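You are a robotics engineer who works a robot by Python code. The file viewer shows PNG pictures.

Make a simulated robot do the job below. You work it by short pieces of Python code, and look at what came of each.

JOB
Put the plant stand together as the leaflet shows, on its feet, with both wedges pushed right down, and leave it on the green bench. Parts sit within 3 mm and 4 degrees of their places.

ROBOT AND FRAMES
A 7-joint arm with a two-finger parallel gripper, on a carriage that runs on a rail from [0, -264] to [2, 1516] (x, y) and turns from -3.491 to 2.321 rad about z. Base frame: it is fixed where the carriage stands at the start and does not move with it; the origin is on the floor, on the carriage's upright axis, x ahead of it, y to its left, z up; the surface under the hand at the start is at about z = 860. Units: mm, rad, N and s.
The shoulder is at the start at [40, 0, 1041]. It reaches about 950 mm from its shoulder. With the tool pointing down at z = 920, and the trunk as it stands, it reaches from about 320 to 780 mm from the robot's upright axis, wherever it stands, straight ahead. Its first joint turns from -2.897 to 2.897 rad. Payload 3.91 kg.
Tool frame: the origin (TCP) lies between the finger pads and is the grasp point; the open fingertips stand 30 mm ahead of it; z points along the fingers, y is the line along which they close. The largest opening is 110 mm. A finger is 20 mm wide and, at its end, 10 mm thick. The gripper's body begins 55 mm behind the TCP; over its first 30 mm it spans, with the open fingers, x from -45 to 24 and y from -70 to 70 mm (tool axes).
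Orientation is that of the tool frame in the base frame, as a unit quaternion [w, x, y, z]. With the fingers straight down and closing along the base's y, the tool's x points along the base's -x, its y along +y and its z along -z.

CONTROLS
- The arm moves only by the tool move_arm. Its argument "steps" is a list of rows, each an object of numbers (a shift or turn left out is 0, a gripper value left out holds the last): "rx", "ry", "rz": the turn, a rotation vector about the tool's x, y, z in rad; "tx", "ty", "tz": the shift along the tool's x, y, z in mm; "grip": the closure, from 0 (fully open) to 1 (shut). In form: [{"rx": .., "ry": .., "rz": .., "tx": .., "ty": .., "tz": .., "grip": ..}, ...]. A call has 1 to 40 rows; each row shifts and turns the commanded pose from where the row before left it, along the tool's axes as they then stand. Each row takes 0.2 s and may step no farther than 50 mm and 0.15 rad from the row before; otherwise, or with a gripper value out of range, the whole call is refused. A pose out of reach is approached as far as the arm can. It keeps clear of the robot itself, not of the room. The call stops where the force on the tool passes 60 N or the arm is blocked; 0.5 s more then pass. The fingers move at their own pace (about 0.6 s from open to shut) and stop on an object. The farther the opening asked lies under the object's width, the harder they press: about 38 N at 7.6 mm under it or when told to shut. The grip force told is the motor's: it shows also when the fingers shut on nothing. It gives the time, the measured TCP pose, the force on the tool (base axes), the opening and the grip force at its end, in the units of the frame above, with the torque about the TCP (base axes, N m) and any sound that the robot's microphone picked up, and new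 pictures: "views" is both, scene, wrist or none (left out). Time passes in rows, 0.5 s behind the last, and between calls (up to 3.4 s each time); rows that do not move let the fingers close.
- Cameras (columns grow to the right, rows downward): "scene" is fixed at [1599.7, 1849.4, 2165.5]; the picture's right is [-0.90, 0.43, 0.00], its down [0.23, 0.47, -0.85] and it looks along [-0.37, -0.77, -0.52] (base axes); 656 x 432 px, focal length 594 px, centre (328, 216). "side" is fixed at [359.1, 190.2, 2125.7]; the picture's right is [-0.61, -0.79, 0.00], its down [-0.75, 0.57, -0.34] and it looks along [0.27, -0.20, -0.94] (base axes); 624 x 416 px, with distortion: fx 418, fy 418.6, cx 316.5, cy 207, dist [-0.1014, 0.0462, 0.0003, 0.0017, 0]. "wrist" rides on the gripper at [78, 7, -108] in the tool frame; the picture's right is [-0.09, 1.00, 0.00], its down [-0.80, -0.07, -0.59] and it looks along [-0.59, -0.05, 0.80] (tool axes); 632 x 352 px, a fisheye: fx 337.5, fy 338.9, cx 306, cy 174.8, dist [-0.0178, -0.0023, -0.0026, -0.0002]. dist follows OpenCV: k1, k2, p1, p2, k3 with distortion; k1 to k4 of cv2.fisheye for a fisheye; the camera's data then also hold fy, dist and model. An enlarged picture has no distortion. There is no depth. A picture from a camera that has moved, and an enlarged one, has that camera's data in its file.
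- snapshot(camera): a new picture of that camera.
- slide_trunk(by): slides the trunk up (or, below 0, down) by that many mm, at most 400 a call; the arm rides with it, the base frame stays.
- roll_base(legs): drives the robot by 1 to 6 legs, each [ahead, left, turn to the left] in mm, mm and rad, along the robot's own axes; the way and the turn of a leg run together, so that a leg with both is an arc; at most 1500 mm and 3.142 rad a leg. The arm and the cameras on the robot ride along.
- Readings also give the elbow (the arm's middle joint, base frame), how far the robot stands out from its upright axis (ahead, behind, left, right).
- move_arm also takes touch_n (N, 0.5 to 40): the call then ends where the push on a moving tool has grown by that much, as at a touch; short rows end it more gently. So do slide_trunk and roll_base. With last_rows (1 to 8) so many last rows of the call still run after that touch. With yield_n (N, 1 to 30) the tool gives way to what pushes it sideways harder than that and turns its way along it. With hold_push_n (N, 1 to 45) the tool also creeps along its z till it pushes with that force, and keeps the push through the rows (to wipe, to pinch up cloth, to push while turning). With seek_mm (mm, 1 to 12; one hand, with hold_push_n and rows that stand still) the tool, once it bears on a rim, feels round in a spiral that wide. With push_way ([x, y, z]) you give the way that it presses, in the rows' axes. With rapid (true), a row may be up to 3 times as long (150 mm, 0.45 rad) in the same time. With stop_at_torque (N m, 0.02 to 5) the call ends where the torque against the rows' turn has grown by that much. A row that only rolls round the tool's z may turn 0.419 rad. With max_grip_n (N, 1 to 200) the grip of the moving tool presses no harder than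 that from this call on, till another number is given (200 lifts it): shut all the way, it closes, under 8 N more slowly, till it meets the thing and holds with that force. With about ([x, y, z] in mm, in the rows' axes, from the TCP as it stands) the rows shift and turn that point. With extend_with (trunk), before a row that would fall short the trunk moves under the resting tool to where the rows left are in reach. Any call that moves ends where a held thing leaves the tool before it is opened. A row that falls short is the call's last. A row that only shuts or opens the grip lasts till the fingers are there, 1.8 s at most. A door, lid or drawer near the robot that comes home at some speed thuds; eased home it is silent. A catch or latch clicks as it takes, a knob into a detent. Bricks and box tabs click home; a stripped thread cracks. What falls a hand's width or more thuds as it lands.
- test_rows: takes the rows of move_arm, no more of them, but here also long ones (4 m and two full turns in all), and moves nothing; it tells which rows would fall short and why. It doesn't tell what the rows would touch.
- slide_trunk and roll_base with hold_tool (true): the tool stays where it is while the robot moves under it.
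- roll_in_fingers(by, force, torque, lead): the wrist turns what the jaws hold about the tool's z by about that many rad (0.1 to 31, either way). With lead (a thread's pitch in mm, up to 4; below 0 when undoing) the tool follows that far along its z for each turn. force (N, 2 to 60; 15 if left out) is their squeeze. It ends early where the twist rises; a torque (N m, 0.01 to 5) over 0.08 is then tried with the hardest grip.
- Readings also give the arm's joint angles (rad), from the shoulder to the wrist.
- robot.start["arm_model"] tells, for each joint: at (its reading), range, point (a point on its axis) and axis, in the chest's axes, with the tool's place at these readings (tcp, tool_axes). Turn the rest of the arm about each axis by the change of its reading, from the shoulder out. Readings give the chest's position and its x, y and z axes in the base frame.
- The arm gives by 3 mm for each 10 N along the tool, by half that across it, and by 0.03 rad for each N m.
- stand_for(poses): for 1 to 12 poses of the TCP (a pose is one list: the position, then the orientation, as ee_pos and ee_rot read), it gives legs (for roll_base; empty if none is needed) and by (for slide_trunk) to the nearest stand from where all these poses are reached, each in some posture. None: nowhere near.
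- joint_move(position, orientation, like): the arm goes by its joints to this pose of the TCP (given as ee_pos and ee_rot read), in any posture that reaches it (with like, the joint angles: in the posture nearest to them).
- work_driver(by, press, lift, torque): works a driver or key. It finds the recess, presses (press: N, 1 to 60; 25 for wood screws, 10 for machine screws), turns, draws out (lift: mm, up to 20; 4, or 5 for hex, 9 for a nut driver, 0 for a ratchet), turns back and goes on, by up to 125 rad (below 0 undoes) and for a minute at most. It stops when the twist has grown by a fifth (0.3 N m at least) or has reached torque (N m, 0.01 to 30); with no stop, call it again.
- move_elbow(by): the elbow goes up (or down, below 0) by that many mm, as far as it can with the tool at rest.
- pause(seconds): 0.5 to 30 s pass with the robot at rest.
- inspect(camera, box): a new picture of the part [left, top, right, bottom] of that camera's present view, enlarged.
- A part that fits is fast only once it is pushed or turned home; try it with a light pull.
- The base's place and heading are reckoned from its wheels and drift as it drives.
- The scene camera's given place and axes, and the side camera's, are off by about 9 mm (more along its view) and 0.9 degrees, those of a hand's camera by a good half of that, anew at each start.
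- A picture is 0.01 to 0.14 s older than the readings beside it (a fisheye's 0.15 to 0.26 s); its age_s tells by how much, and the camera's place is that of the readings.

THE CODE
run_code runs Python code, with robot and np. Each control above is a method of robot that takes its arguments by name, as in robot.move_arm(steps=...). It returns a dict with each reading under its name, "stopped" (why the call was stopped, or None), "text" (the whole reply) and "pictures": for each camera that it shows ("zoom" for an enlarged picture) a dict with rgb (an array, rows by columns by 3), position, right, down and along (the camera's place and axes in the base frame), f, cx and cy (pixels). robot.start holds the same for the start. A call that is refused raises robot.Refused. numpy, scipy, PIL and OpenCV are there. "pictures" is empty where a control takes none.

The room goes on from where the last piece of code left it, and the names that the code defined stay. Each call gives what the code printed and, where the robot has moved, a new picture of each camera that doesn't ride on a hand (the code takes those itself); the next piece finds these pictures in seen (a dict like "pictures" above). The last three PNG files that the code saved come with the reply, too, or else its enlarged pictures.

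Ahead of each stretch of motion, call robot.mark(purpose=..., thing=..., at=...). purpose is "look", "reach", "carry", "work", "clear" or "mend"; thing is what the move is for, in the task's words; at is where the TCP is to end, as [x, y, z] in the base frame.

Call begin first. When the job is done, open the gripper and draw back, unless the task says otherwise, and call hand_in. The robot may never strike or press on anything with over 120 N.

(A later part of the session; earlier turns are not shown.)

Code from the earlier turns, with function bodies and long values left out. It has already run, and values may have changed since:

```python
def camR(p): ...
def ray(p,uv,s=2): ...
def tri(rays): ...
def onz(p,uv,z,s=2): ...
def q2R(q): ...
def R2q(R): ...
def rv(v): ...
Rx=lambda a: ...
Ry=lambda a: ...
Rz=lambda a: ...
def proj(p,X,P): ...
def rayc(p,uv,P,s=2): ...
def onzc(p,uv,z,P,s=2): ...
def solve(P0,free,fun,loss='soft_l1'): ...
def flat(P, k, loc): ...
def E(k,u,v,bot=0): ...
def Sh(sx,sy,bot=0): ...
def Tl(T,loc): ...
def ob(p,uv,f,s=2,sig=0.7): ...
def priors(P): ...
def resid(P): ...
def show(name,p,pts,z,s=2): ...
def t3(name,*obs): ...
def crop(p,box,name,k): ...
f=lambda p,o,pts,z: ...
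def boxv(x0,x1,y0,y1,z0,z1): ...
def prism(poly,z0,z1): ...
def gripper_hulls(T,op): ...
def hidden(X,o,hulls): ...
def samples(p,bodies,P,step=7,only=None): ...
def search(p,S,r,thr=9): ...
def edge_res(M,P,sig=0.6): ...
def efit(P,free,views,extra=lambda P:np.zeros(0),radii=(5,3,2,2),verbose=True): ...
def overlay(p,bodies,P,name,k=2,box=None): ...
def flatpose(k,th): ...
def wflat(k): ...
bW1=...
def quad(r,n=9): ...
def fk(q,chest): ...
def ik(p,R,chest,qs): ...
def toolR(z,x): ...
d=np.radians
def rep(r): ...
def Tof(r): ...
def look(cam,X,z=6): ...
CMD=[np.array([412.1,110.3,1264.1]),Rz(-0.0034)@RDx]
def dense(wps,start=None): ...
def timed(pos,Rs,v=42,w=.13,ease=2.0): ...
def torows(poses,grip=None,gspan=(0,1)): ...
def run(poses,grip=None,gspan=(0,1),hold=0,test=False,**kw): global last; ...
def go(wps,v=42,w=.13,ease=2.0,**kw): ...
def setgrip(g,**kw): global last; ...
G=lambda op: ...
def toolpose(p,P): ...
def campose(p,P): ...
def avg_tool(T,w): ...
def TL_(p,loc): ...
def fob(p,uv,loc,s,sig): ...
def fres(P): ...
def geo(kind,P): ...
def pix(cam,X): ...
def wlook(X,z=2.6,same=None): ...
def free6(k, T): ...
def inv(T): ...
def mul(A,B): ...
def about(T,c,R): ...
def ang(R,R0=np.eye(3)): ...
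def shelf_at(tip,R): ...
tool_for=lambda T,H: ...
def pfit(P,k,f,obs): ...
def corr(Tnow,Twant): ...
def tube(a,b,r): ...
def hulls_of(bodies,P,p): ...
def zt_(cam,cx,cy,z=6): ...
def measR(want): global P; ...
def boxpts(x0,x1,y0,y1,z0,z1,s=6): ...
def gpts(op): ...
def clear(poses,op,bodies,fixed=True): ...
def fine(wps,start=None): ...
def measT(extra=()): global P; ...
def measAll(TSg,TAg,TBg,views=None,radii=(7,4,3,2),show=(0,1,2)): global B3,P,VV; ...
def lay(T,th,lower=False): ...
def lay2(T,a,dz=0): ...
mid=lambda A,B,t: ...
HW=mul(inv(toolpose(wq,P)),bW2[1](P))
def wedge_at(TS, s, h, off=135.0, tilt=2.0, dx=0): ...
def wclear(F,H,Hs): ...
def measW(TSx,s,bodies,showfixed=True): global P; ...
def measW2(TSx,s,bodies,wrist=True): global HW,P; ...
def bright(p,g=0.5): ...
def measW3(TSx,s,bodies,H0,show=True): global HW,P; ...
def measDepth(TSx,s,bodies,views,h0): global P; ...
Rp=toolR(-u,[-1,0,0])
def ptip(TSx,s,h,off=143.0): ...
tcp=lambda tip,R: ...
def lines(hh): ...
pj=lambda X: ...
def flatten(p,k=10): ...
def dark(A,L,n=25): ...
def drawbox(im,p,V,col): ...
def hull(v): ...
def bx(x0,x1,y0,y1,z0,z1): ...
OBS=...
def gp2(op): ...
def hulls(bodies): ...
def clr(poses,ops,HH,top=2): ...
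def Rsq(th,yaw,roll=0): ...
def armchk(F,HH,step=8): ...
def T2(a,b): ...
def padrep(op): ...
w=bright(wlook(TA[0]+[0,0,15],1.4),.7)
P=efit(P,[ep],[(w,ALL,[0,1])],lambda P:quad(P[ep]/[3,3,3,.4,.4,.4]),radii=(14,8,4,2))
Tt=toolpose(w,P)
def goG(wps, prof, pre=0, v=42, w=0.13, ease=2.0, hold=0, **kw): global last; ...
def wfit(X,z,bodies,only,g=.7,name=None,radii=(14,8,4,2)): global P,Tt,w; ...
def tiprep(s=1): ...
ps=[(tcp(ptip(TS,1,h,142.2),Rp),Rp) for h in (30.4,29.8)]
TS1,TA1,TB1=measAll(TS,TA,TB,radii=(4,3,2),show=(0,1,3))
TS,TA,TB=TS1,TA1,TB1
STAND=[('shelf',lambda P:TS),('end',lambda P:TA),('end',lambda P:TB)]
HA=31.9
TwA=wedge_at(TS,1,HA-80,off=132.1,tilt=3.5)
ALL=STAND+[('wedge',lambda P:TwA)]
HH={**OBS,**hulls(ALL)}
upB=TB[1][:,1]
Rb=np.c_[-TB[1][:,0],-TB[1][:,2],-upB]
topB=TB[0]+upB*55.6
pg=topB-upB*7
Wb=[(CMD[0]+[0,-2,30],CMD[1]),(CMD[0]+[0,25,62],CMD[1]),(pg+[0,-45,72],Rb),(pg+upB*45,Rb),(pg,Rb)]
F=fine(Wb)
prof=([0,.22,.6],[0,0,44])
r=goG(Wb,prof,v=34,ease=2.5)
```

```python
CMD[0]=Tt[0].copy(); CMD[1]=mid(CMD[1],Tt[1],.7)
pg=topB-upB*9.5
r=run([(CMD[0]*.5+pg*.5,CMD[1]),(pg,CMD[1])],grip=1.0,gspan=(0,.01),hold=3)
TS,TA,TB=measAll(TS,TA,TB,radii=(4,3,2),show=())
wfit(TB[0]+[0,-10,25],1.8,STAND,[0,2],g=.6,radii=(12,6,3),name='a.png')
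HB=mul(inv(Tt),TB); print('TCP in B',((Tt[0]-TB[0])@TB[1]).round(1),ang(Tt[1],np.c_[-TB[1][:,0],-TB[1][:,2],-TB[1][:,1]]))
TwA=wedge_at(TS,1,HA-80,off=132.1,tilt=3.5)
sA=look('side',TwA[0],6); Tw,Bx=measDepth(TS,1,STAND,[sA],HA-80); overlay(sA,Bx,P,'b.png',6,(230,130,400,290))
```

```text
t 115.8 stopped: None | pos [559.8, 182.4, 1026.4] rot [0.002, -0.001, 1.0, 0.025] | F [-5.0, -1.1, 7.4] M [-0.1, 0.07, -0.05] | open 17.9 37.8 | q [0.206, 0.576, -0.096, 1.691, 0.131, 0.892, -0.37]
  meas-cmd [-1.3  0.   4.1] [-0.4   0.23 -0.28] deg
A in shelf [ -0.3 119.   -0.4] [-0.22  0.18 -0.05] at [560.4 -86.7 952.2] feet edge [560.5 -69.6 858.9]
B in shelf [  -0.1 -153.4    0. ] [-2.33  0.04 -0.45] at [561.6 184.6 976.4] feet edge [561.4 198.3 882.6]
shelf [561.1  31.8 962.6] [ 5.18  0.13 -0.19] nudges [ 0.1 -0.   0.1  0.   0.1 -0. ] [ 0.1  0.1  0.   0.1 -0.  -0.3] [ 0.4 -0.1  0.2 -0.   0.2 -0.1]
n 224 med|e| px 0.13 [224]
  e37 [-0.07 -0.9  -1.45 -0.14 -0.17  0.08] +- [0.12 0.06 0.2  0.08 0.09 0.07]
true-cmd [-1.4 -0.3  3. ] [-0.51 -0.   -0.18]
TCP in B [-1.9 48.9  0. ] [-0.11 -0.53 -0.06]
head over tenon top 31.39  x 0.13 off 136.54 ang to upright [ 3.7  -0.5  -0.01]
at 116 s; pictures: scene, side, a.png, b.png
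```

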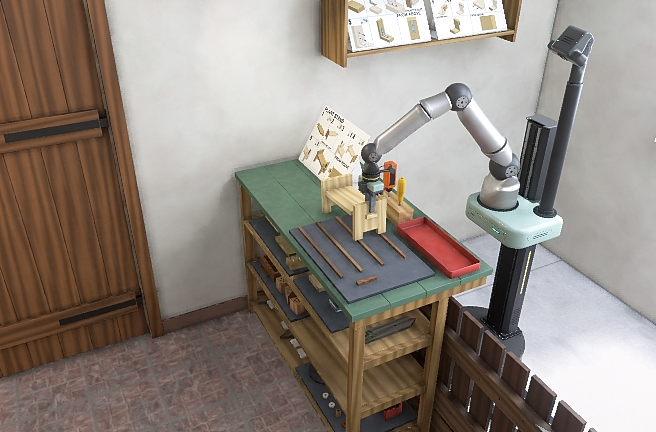

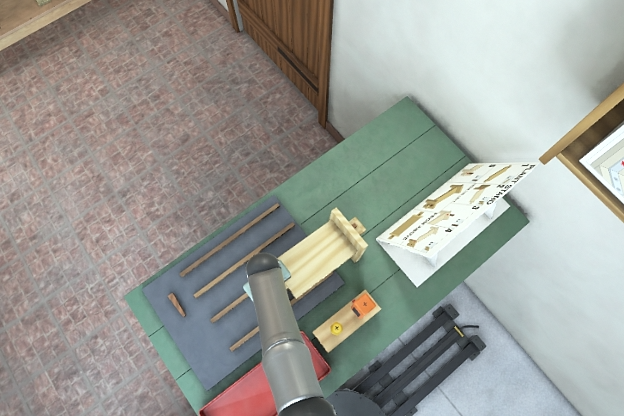

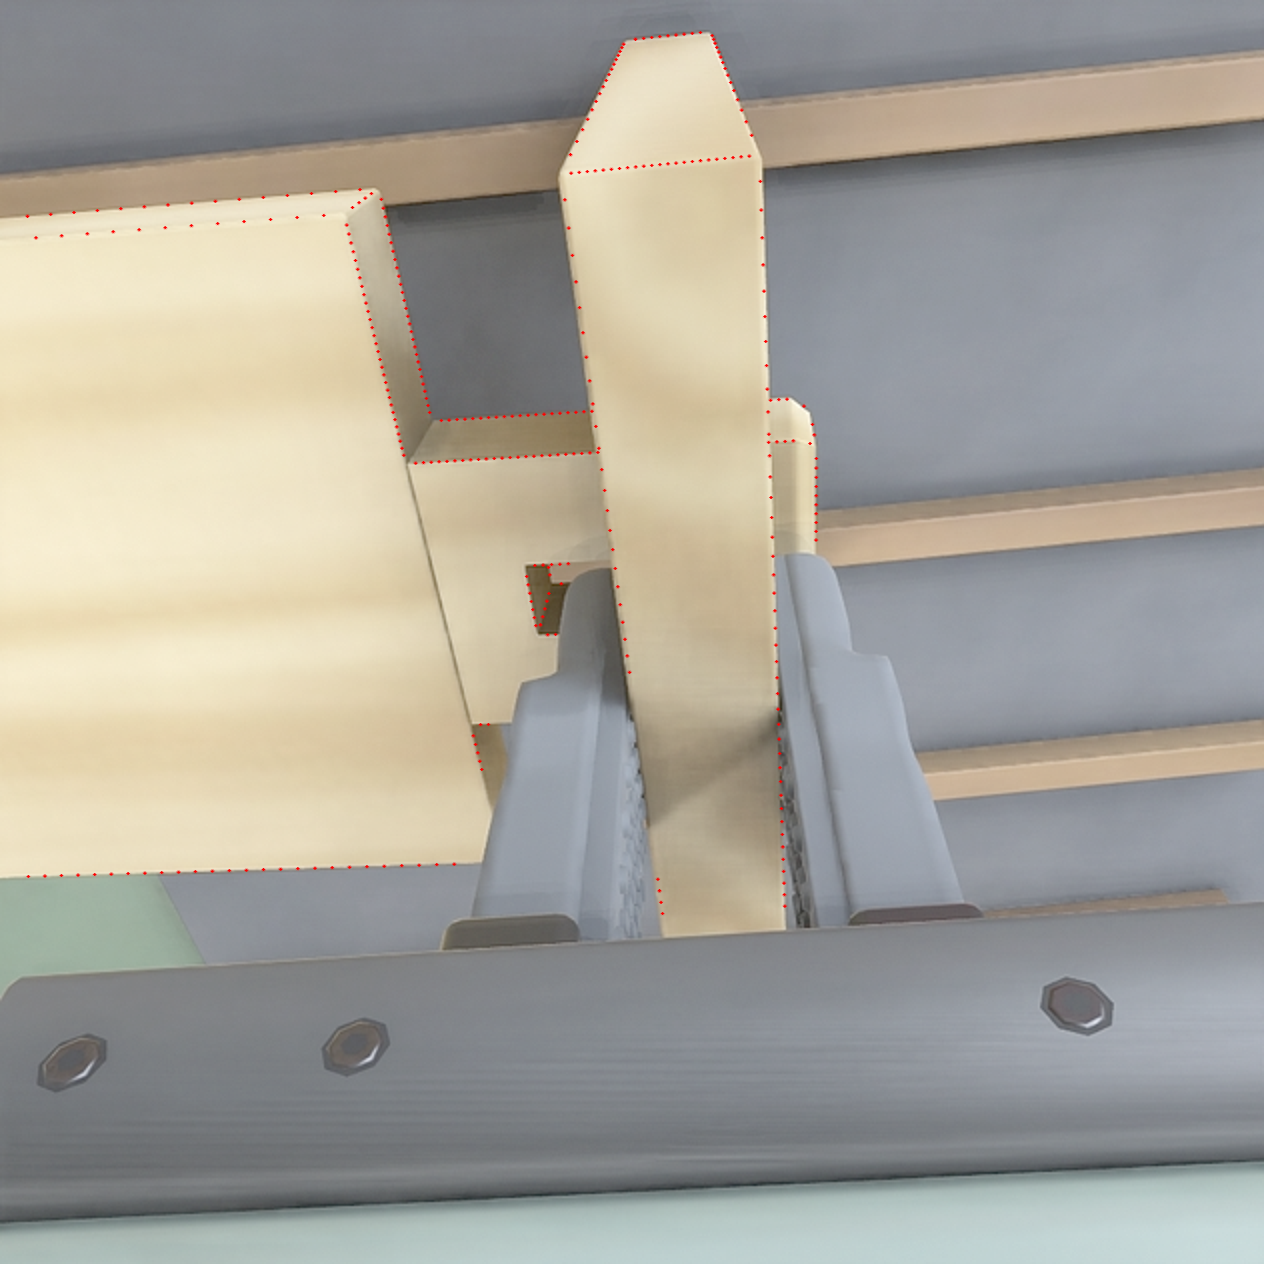

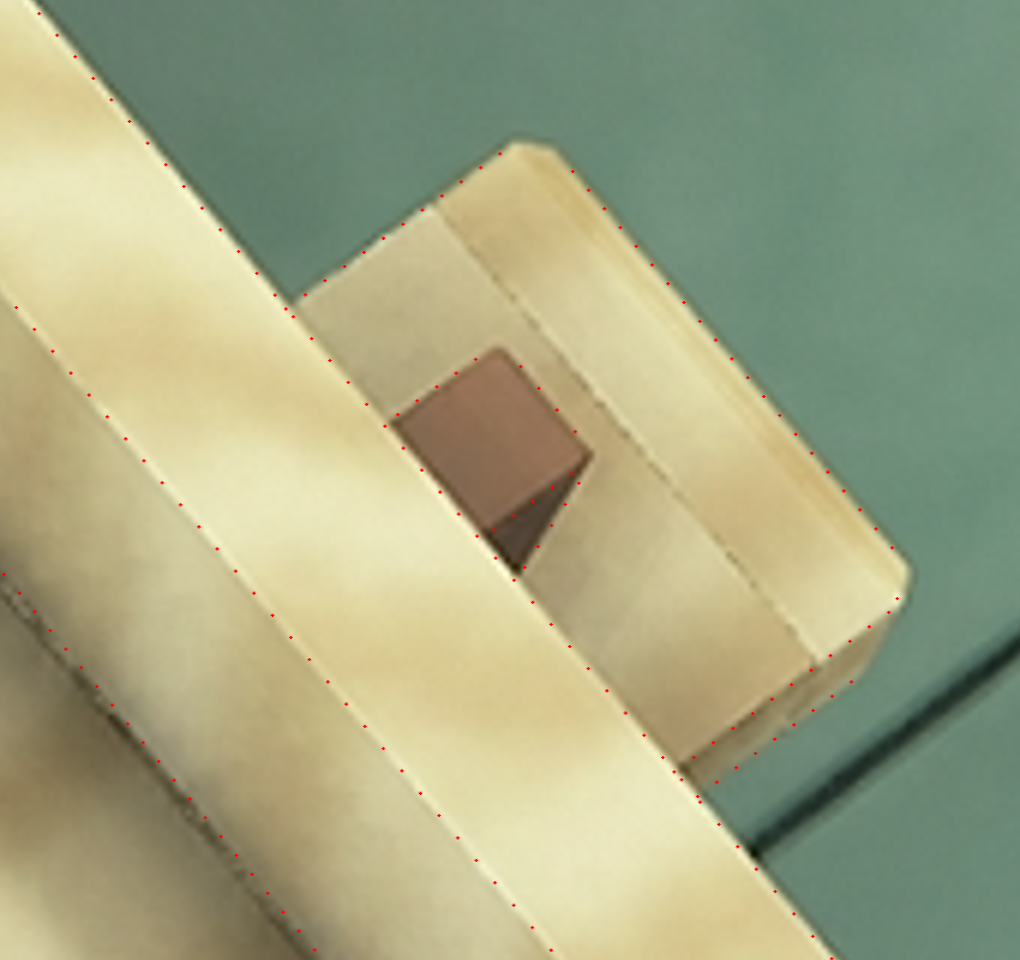

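```python
EDG=np.array([0,128.,94.7])
def standpose(cx,cy,psi,tau,zc=None):
    R=Rz(d(psi))@Rx(d(tau))@Rx(np.pi); return (np.array([cx,cy,ZC if zc is None else zc])-R@EDG,R)
cA=TS[0]+TS[1]@EDG; ZC=cA[2]; print('A edge',cA)
def Bof(T,off=119.): return mul(T,(np.array([0,-off,0.]),Rx(-np.pi/2)))
def Aof(T): return mul(T,(np.array([0,119,0.]),Rx(-np.pi/2)))
S1=standpose(cA[0],cA[1],-0.2,6.9)
Ws=[tool_for(Bof(standpose(cA[0],cA[1],-0.2,6.3),153.2),HB),tool_for(Bof(S1,146),HB),tool_for(Bof(S1,116),HB)]
for T in Ws: print(T[0].round(1),ang(T[1],CMD[1]), 'B inner foot edge z',(lambda B:(B[0]+B[1]@[0,-94.4,9])[2].round(1))(mul(T,HB)))
robot.mark(purpose='work',thing='second end',at=[float(x) for x in Ws[-1][0].round(0)])
r=go(Ws,v=7,w=.02,hold=2)
print(r['mean force'])
TS,TA,TB=measAll(S1,Aof(S1),Bof(S1,119),radii=(10,6,3,2),show=(0,1,2))
```

```text
A edge [560.46 -87.11 856.69]
[ 559.5  176.6 1030.3] [ 2.93 -0.06 -0.65] B inner foot edge z 886.9
[ 559.4  167.6 1032.2] [ 3.53 -0.06 -0.65] B inner foot edge z 888.8
[ 559.3  137.9 1028.6] [ 3.53 -0.06 -0.65] B inner foot edge z 885.2
t 118.5 stopped: None | pos [560.4, 138.6, 1029.3] rot [0.003, 0.003, 0.998, 0.059] | F [0.5, 1.4, -2.1] M [0.04, 0.06, -0.05] | open 17.9 38.1 | q [0.326, 0.611, -0.073, 1.621, 0.187, 0.956, -0.489]
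  meas-cmd [1.1 0.7 0.7] [-0.02  0.2  -0.06] deg
[-0.36, 1.21, -1.96]
A in shelf [ -0.4 119.   -0.3] [-0.05  0.21 -0.  ] at [560.5 -92.9 952.2] feet edge [560.6 -73.2 859.5]
B in shelf [  -0.3 -119.    -0.2] [-0.01  0.19 -0.13] at [561.7 143.5 979.4] feet edge [561.8 163.3 886.6]
shelf [561.5  25.3 965.5] [ 6.57  0.17 -0.27] nudges [ 0.6 -3.2 -0.5 -0.3  0.2 -0.1] [ 0.1 -3.3  0.4 -0.4 -0.  -0.1] [ 0.5 -3.2 -1.  -0.3 -0.   0. ]
at 119 s; pictures: scene, side, a.png, b.png, c.png
```

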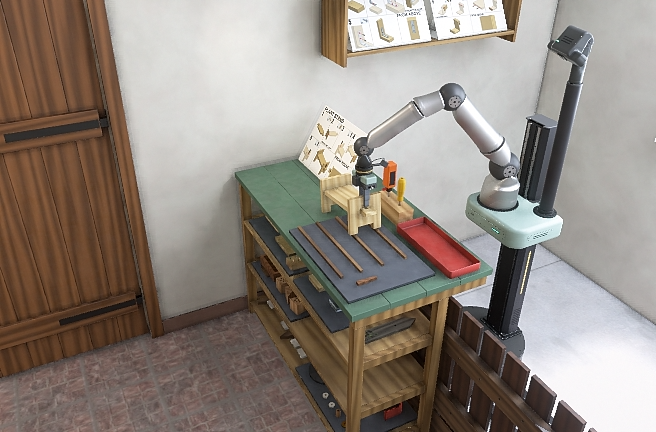

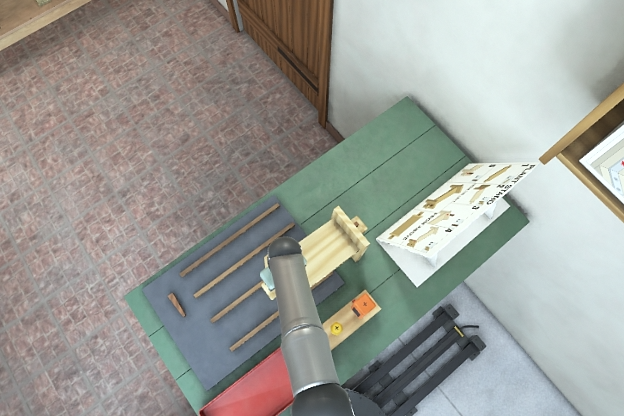

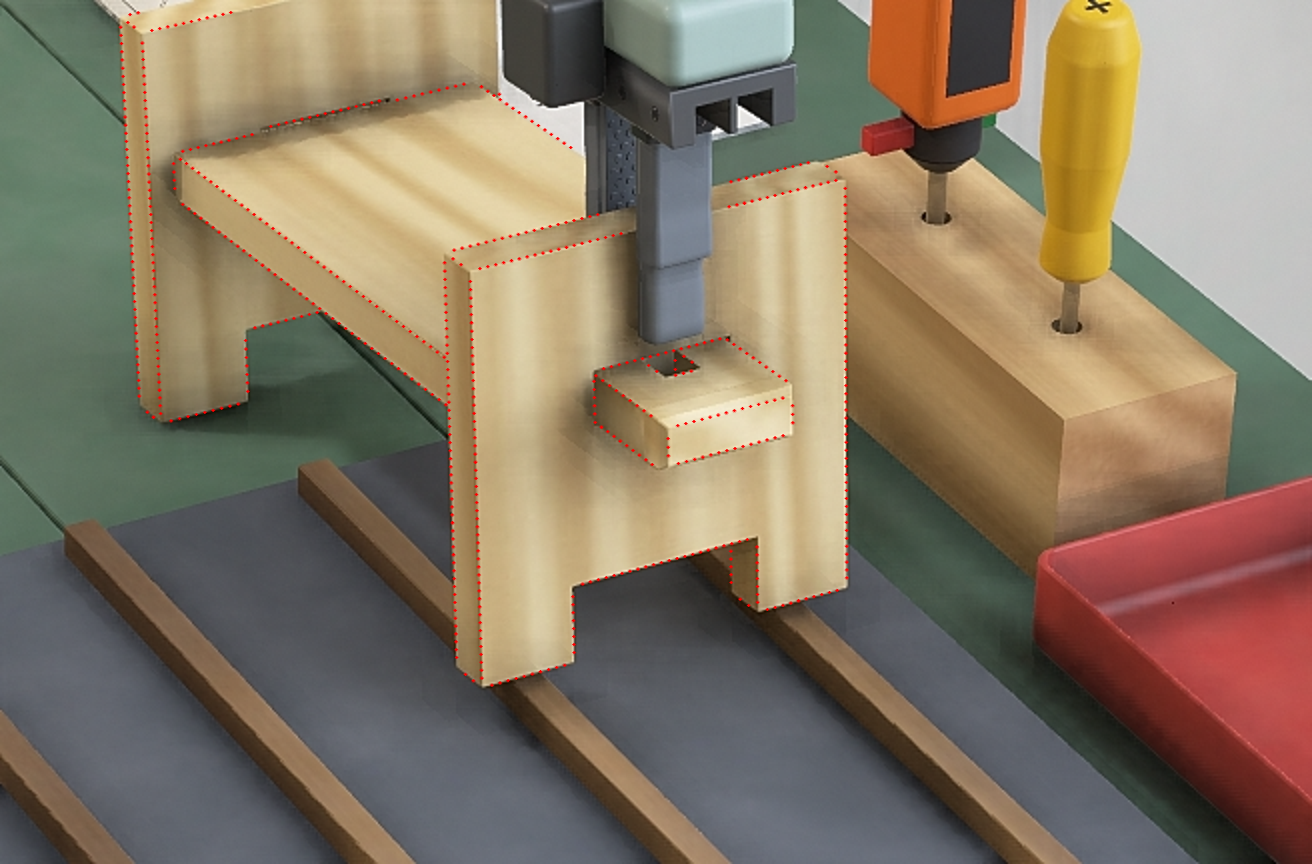

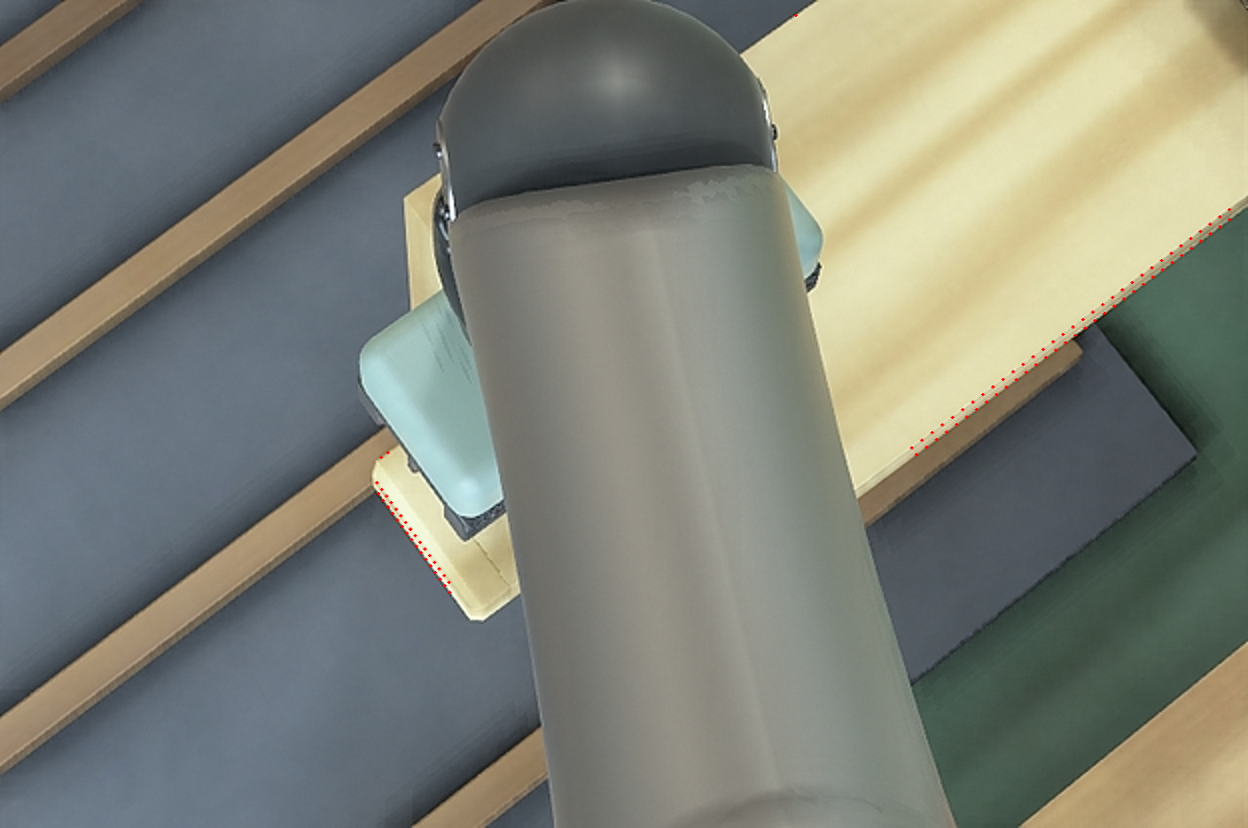

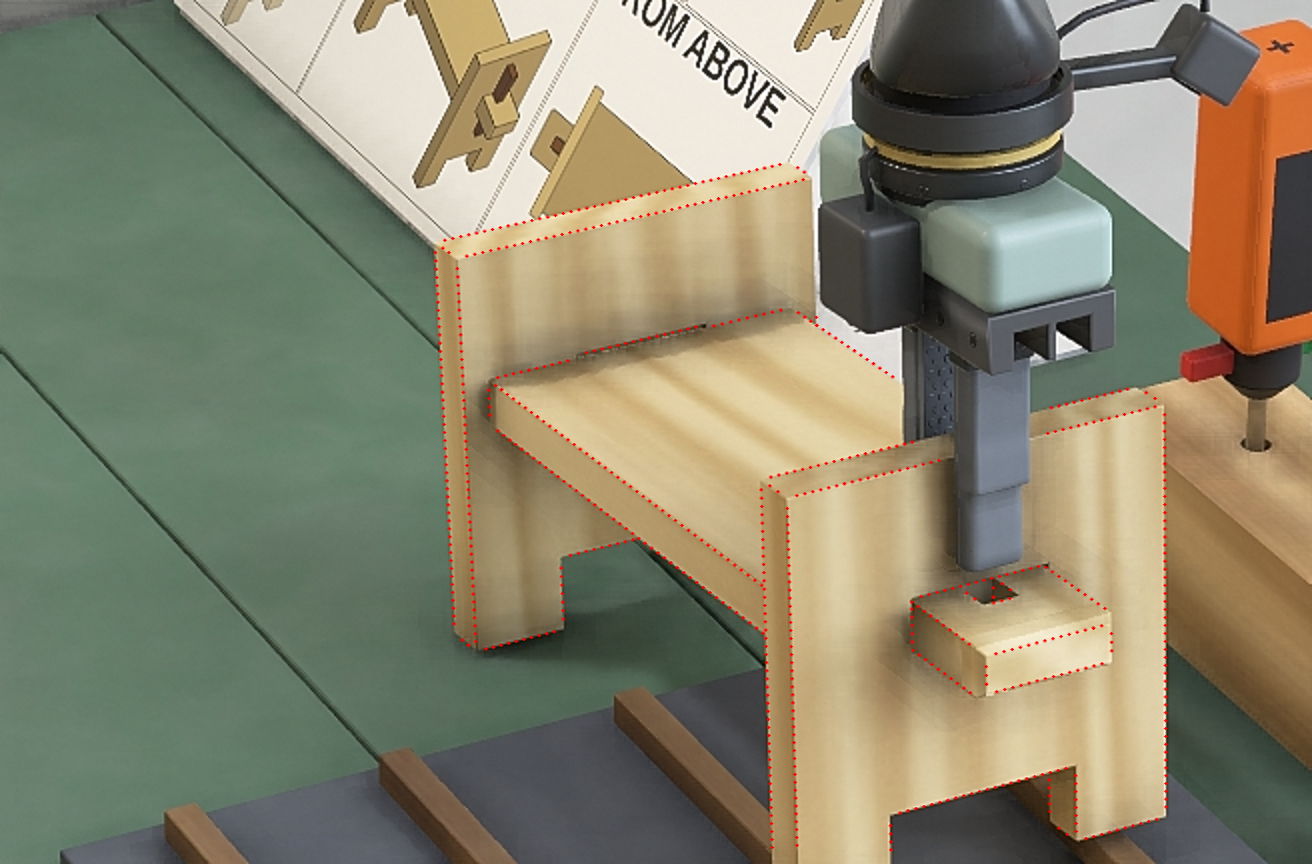

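```python
wfit(TB[0]+[0,-10,25],1.8,STAND,[0,2],g=.6,radii=(12,6,3))
HB=mul(inv(Tt),TB); CMD[0]=Tt[0].copy(); CMD[1]=mid(CMD[1],Tt[1],.7)
K=[(572,-96,0.5,7.6),(596,-116,3,7.9),(612,-146,6,7.9)]
Wk=[tool_for(Bof(standpose(*k)),HB) for k in K]
KF=(642,-310,10,0)
robot.mark(purpose='carry',thing='plant stand',at=[float(x) for x in tool_for(Bof(standpose(*KF)),HB)[0].round(0)])
r=go(Wk,v=11,w=.03)
S2=standpose(*K[-1]); 
# first guess of the yaw lag from the pictures
TS,TA,TB=measAll(about(S2,Bof(S2)[0],Rz(d(-1.5))),Aof(about(S2,Bof(S2)[0],Rz(d(-1.5)))),Bof(S2),radii=(16,10,6,3,2),show=(0,2,3))
```

```text
n 204 med|e| px 0.11 [204]
  e38 [-0.44 -1.28 -0.85  0.07 -0.13  0.15] +- [0.11 0.06 0.16 0.06 0.1  0.05]
true-cmd [ 0.6 -0.1 -0. ] [-0.02  0.02  0.11]
t 120.8 stopped: None | pos [586.9, 80.2, 1034.8] rot [0.002, -0.049, 0.996, 0.071] | F [-0.8, 1.6, -2.4] M [0.07, -0.03, -0.09] | open 17.9 38.6 | q [0.426, 0.73, -0.049, 1.384, 0.178, 1.101, -0.646]
  meas-cmd [0.2 2.9 1.3] [ 0.04 -0.14 -0.37] deg
A in shelf [ -0.4 118.9  -0.3] [-0.05  0.25  0.01] at [ 602.6 -151.5  952.1] feet edge [ 601.3 -129.4  859.9]
B in shelf [  -0.1 -121.3   -0.1] [-0.03  0.1  -2.37] at [589.2  86.  985.9] feet edge [587.3 108.1 893.7]
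shelf [596.2 -33.9 968.6] [8.1  0.46 3.33] nudges [-0.8 -0.7  0.5  0.2  0.2 -1.2] [-3.7 -0.8  0.4  0.2 -0.  -1.2] [ 1.4  1.6  1.4  0.2 -0.2 -0.3]
at 121 s; pictures: scene, side, a.png, b.png, c.png
```

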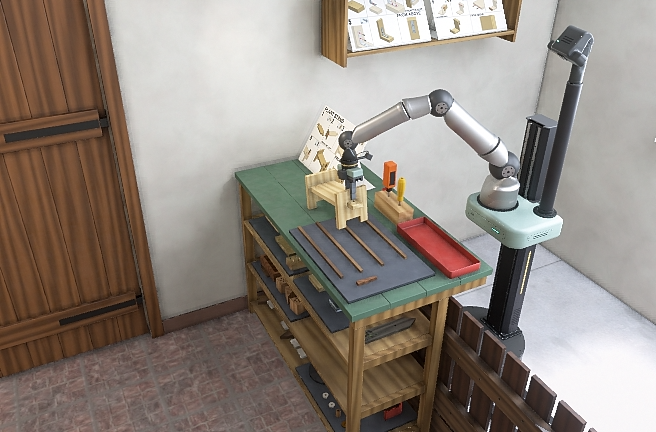

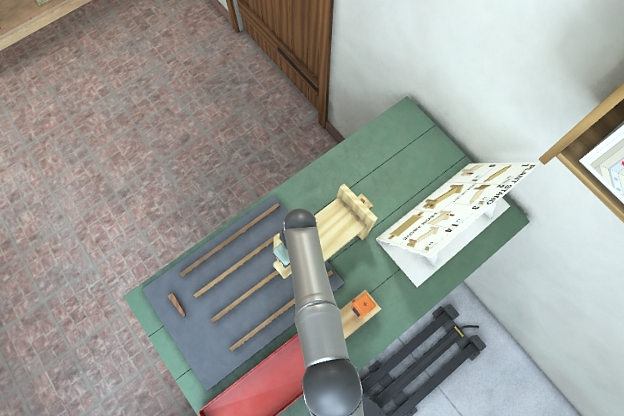

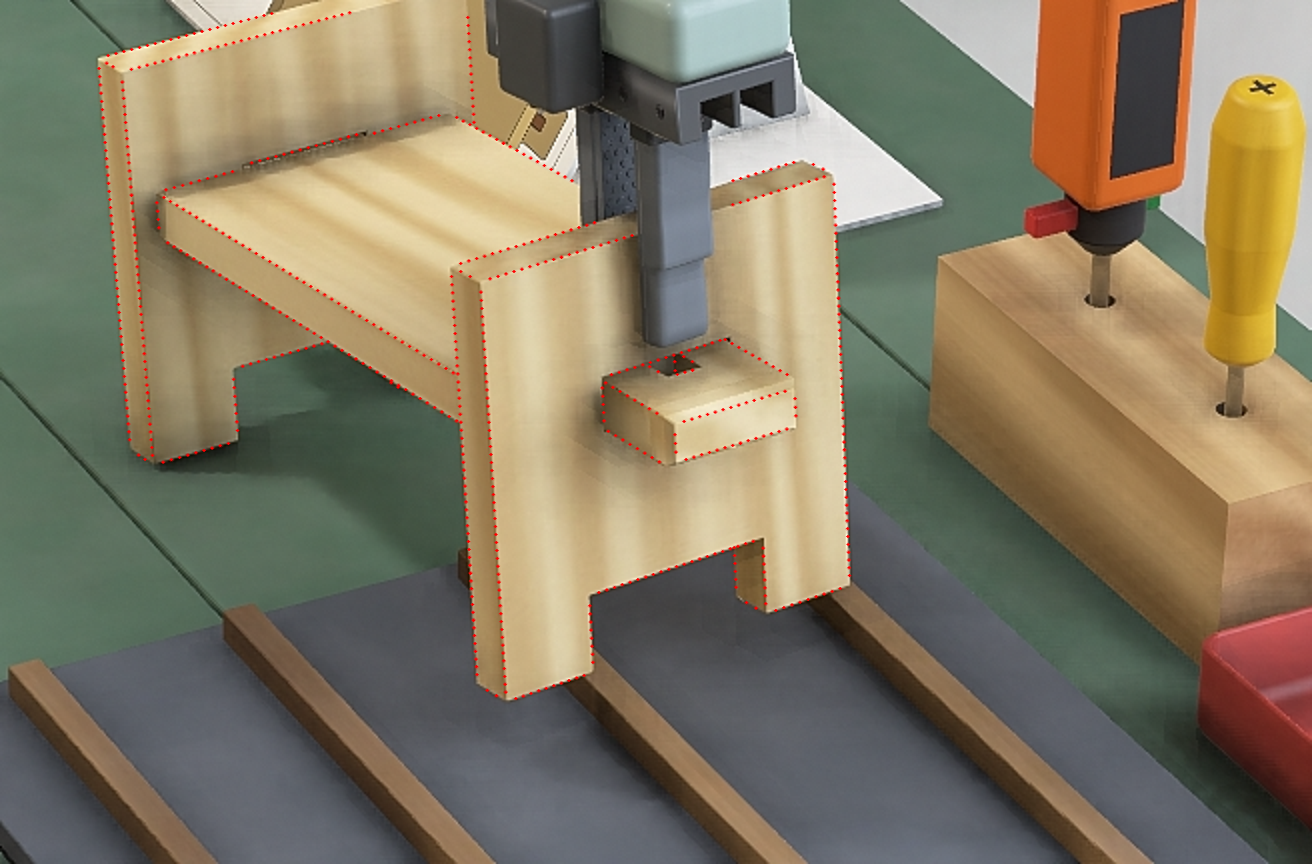

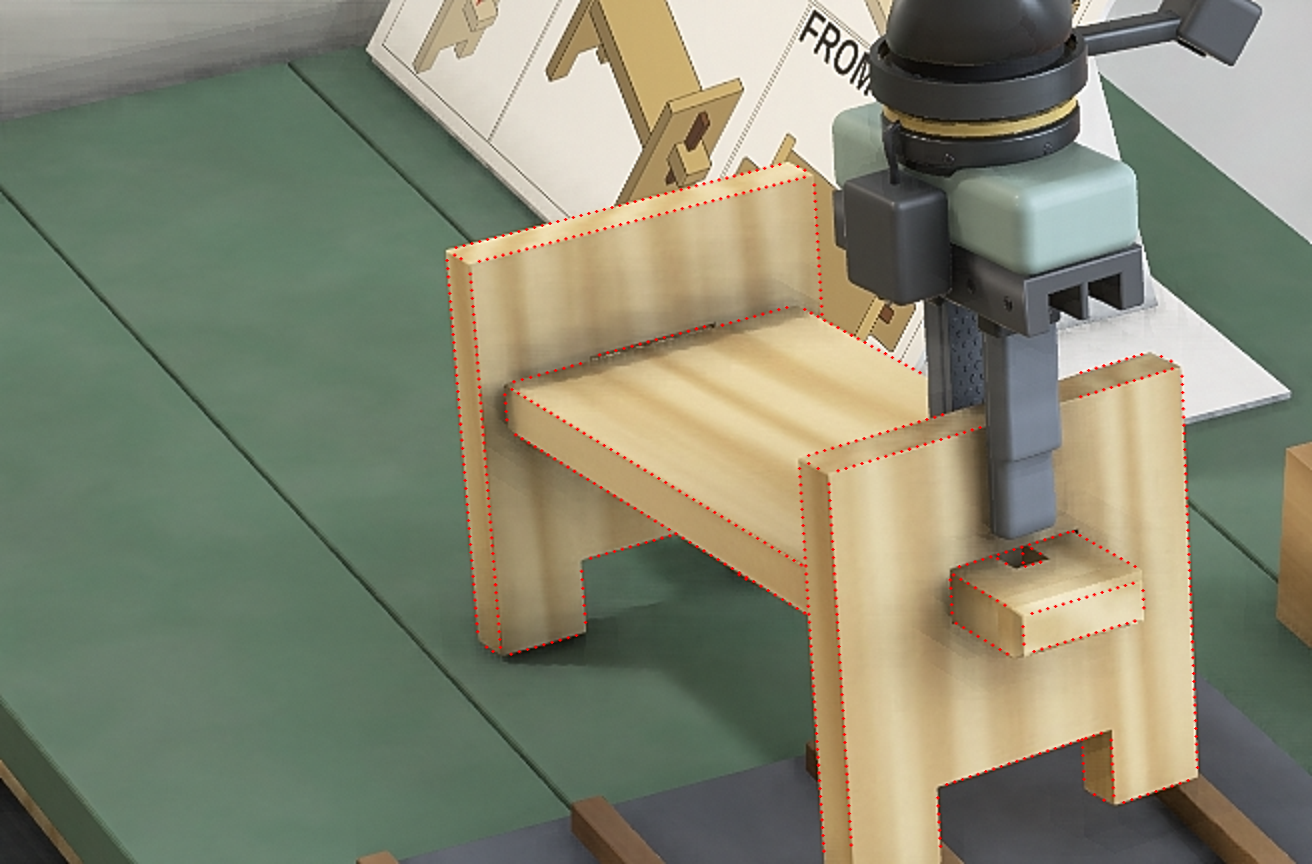

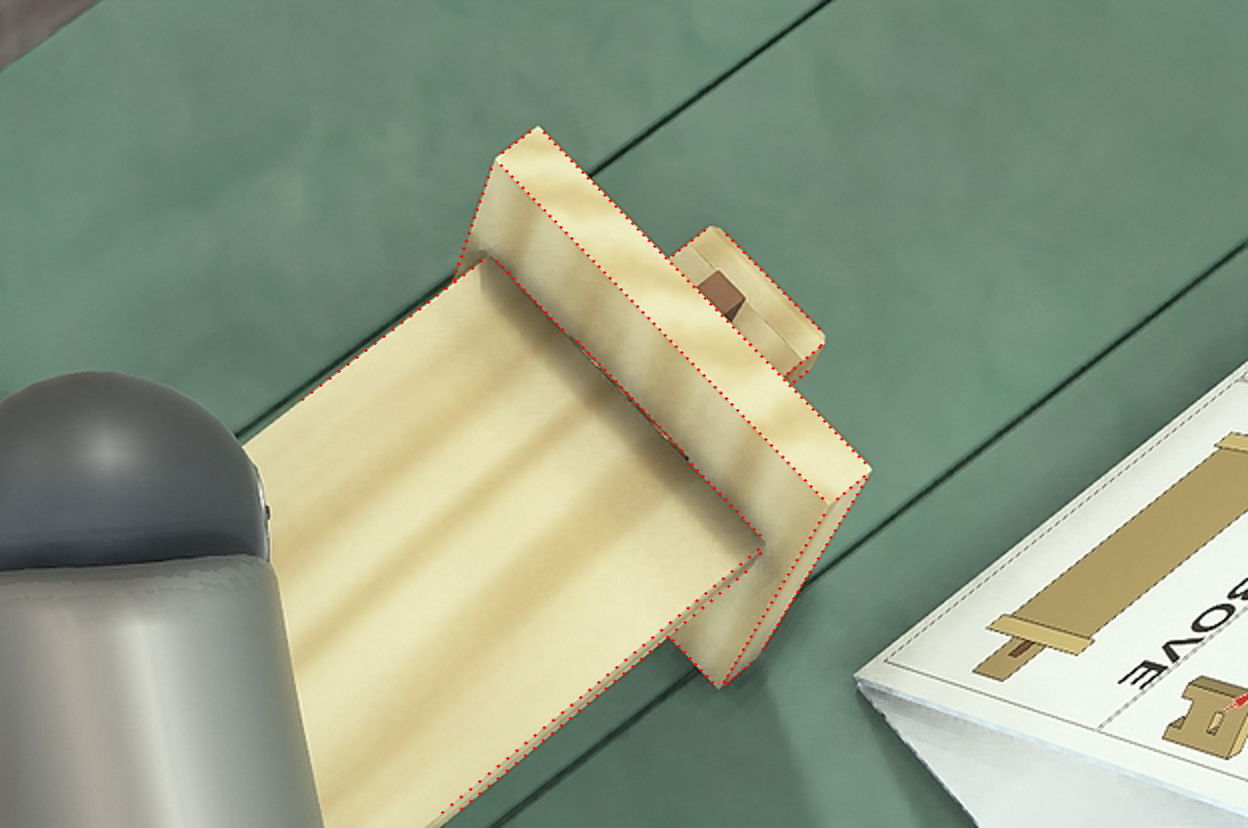

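```python
K=[(622,-215,8.8,7.8),(631,-277,10,7.5),(634.5,-300,10,4),(636.5,-312,10,0.9)]
Wk=[tool_for(Bof(standpose(*k)),HB) for k in K]
F=fine(Wk); Bv=geo('end',P)[1](); Bv=np.concatenate(Bv)
print('B to mat/battens',min(((lambda T:(Bv@T[1].T+T[0]))(mul(T,HB))@OBS['mat'][:,:3].T+OBS['mat'][:,3]).max(1).min() for T in F).round(1))
r=go(Wk,v=17,w=.04,ease=3)
S2=standpose(*K[-1])
TS,TA,TB=measAll(S2,Aof(S2),Bof(S2),radii=(16,10,6,3,2),show=(0,2,3))
print('B feet z',[ (TB[0]+TB[1]@[x,-94.4,0])[2].round(1) for x in (-70,70)],'A feet z',[ (TA[0]+TA[1]@[x,-94.4,0])[2].round(1) for x in (-70,70)])
```

```text
B to mat/battens 7.0
t 124.1 stopped: None | pos [591.5, -71.2, 1006.8] rot [0.007, -0.087, 0.996, 0.011] | F [-0.9, 0.8, -3.6] M [0.03, 0.07, -0.01] | open 17.9 38.4 | q [0.585, 0.953, -0.086, 1.04, 0.101, 1.157, -0.846]
  meas-cmd [-0.7  0.2  2. ] [ 0.16 -0.4  -0.04] deg
A in shelf [ -0.3 119.   -0.3] [-0.2   0.31 -0.06] at [ 634.1 -305.4  951.9] feet edge [ 632.4 -295.1  857.7]
B in shelf [   0.2 -118.8    0.1] [ 0.02  0.59 -0.22] at [594.1 -71.  955.9] feet edge [592.7 -60.3 861.7]
shelf [ 614.2 -188.1  953.8] [1.03 0.38 9.83] nudges [-0.4 -0.7  0.4  0.1  0.3 -0.2] [-1.1 -0.8  0.4 -0.  -0.  -0.1] [ 0.2 -0.8  0.6  0.2 -0.3  0. ]
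B feet z [np.float64(861.1), np.float64(861.9)] A feet z [np.float64(857.5), np.float64(857.6)]
at 124 s; pictures: scene, side, a.png, b.png, c.png
```

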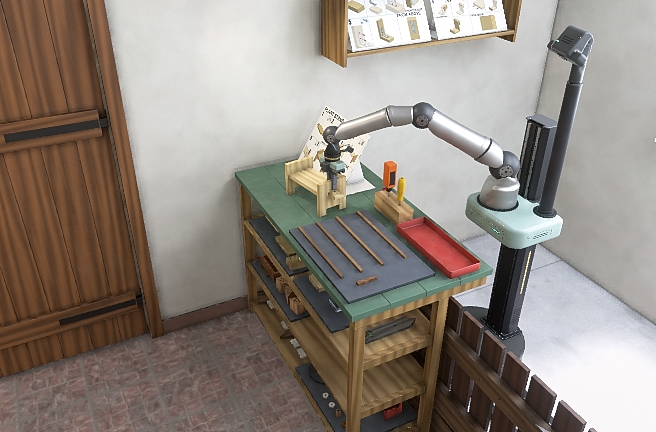

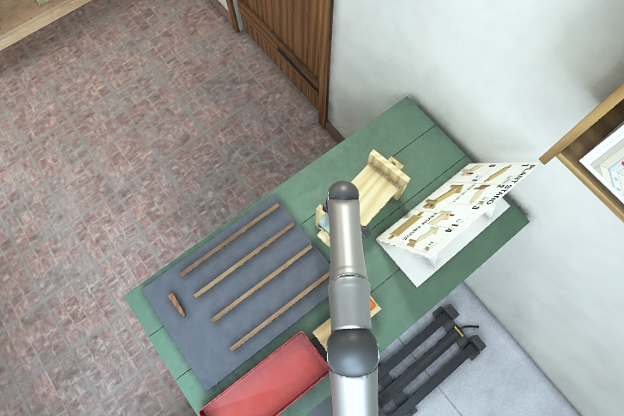

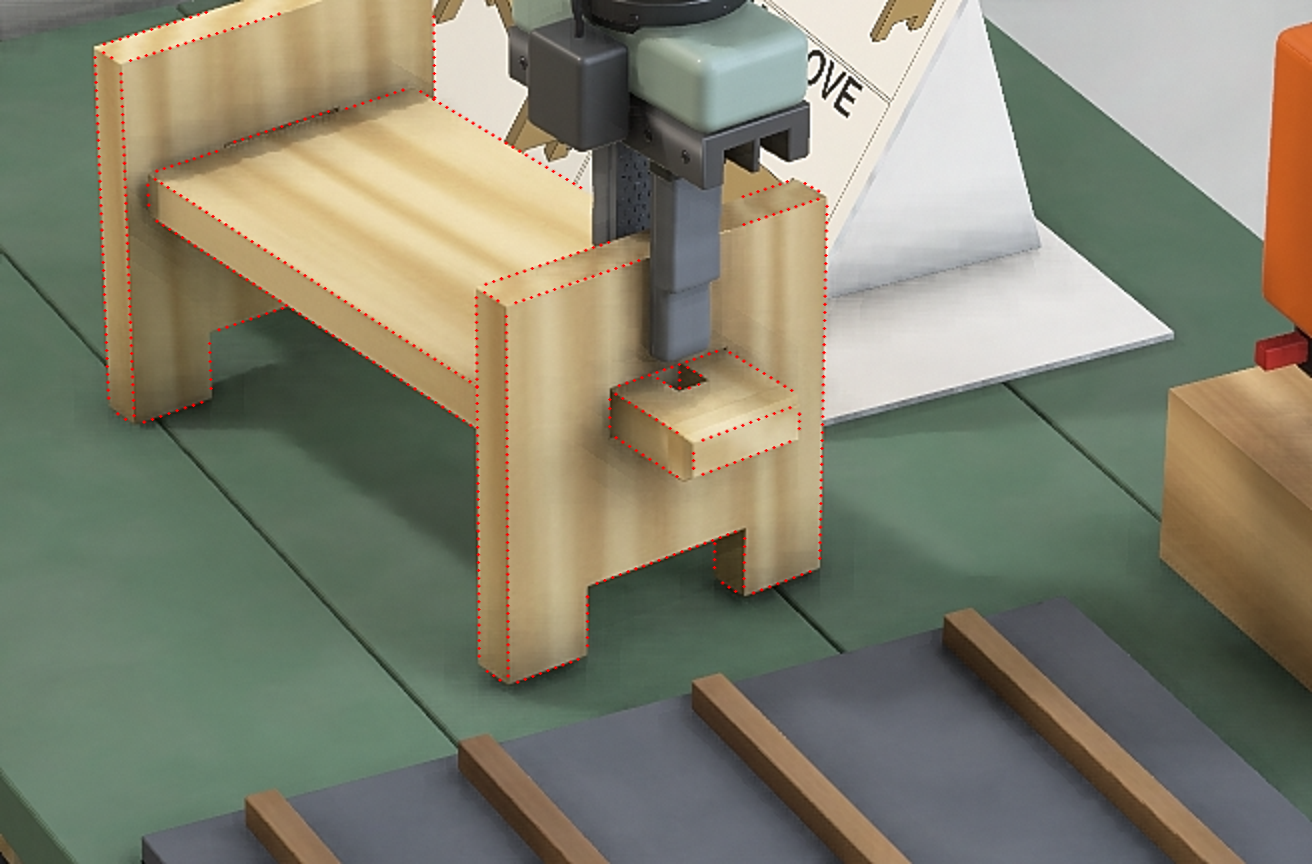

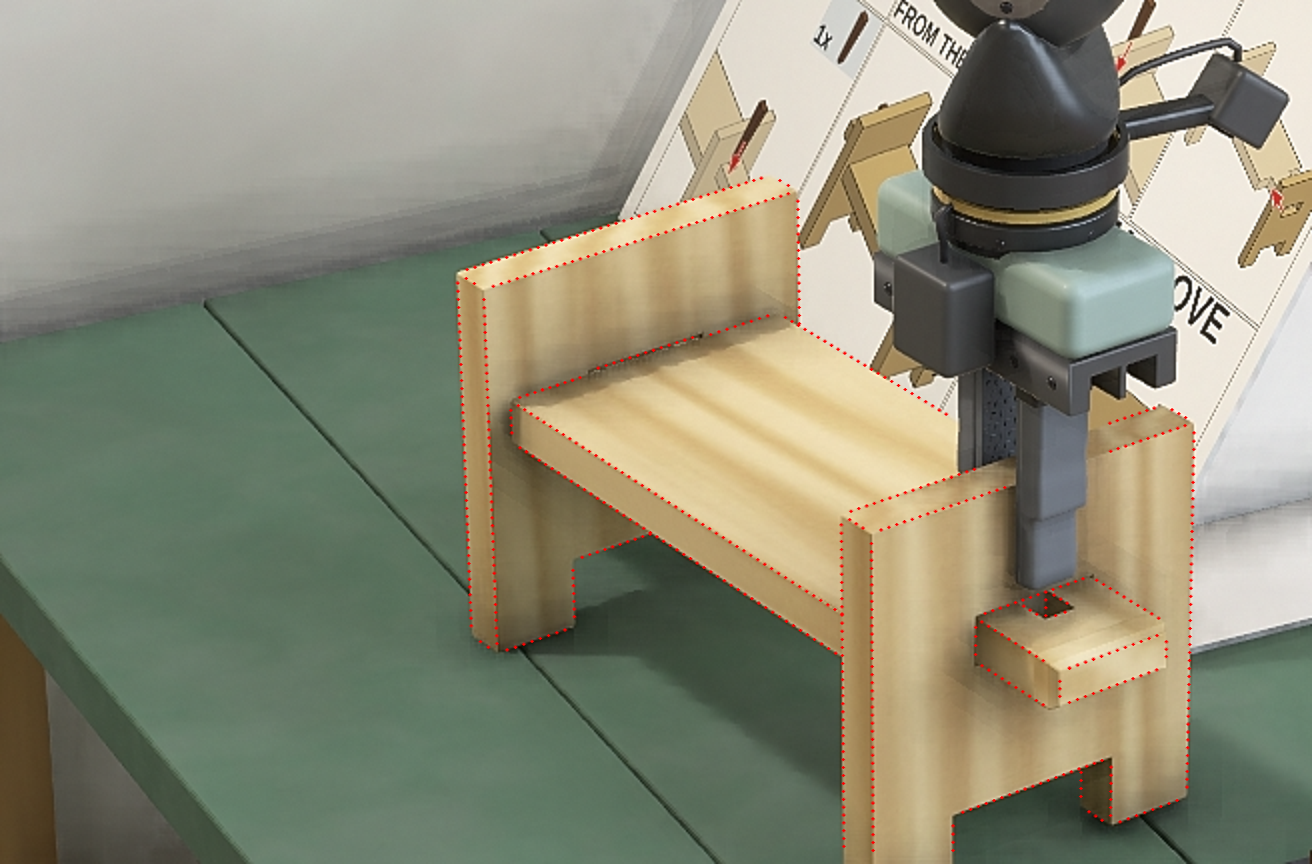

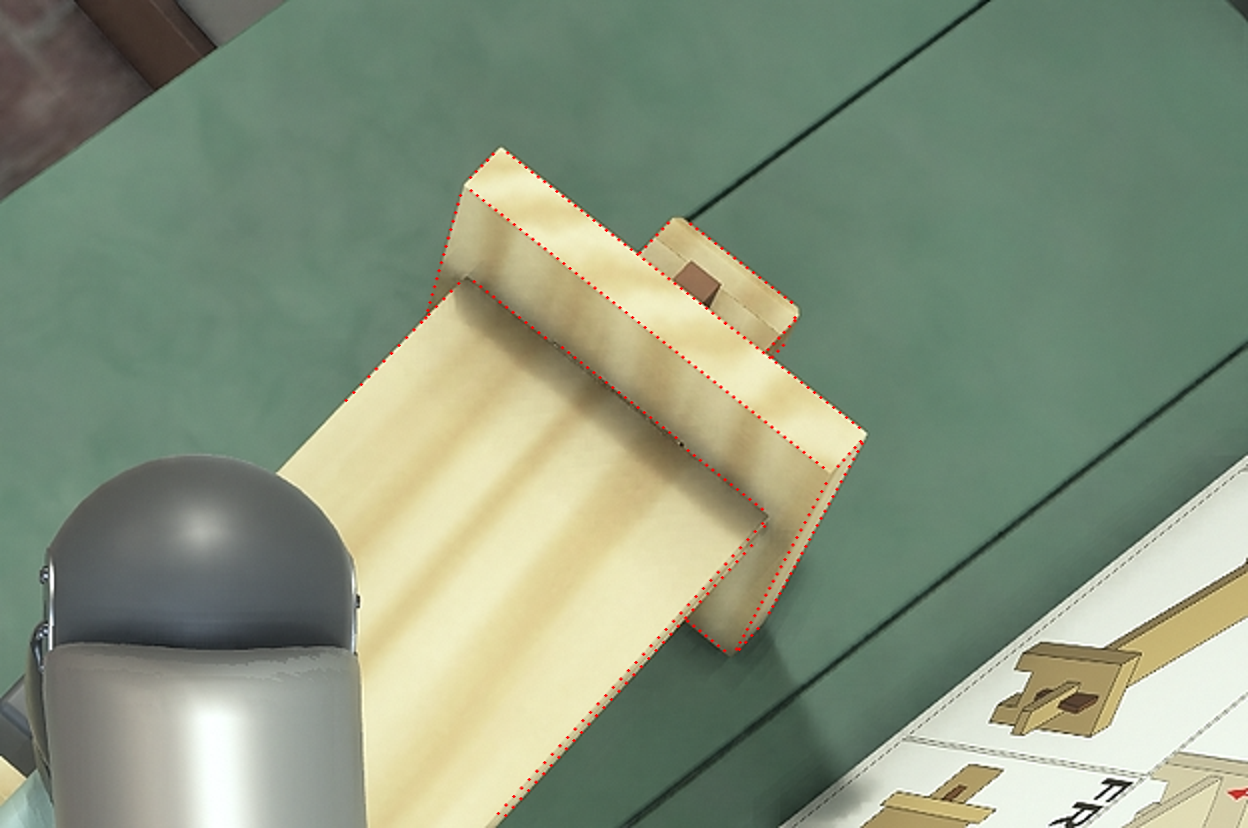

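```python
T0=standpose(636.5,-312,10,0.9); T1=standpose(637,-314.6,10,0.25); T2_=standpose(637.05,-315,10,-0.15)
ps=[tool_for(Bof(T),HB) for T in (standpose(636.8,-313.6,10,0.6),T1,T2_)]
r=run(ps,hold=2); print(r['mean force'])
S2=standpose(637,-315,10,0)
TS,TA,TB=measAll(S2,Aof(S2),Bof(S2),radii=(10,6,3,2),show=())
print('B feet z',[ (TB[0]+TB[1]@[x,-94.4,0])[2].round(1) for x in (-70,70)],'A feet z',[ (TA[0]+TA[1]@[x,-94.4,0])[2].round(1) for x in (-70,70)])
print(P['W1'],P['WL'],[ (k,np.round(P[k],2)) for k in P if k.startswith('W')])
print(bW1, bW1[1](P) if isinstance(bW1,tuple) else bW1[0][1](P))
print('HW',HW)
```

```text
t 125.2 stopped: None | pos [591.1, -70.6, 1002.2] rot [0.004, -0.087, 0.996, 0.001] | F [0.3, 1.1, -1.7] M [0.01, 0.09, 0.02] | open 17.9 37.6 | q [0.576, 0.951, -0.093, 1.052, 0.091, 1.136, -0.84]
  meas-cmd [-1.2  1.2  1.9] [ 0.02  0.03 -0.04] deg
[-0.58, 1.32, -1.74]
A in shelf [ -0.4 119.   -0.3] [-0.16  0.32 -0.04] at [ 634.  -306.5  951.8] feet edge [ 632.5 -297.7  857.3]
B in shelf [   0.2 -118.8   -0. ] [-0.1   0.26 -0.22] at [593.2 -72.1 951.9] feet edge [591.6 -63.3 857.5]
shelf [ 613.7 -189.2  951.7] [0.07 0.28 9.99] nudges [-1.1 -0.3  0.3  0.   0.3 -0. ] [-1.4 -0.3  0.4 -0.1 -0.1  0. ] [-0.9 -0.4  0.5 -0.   0.   0.2]
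B feet z [np.float64(857.5), np.float64(857.5)] A feet z [np.float64(857.3), np.float64(857.4)]
[751.25 429.16   0.07] 79.8803355955519 [('WH', np.float64(17.67)), ('WT', np.float64(8.06)), ('WL', np.float64(79.88)), ('WZ', np.float64(12.08)), ('W1', array([751.25, 429.16,   0.07])), ('W2', array([611.24, 429.16,   0.08]))]
('wedge', <function wflat.<locals>.<lambda> at 0x7f2b9f2f2980>) (array([751.25, 429.16, 875.4 ]), array([[ 1., -0.,  0.],
       [ 0.,  1.,  0.],
       [ 0.,  0.,  1.]]))
HW (array([-9.57, -0.26, 25.89]), array([[-0.74, -0.  ,  0.67],
       [-0.01,  1.  , -0.  ],
       [-0.67, -0.  , -0.74]]))
at 125 s; pictures: scene, side, 497_zoom.png, 499_zoom.png, 501_zoom.png
```

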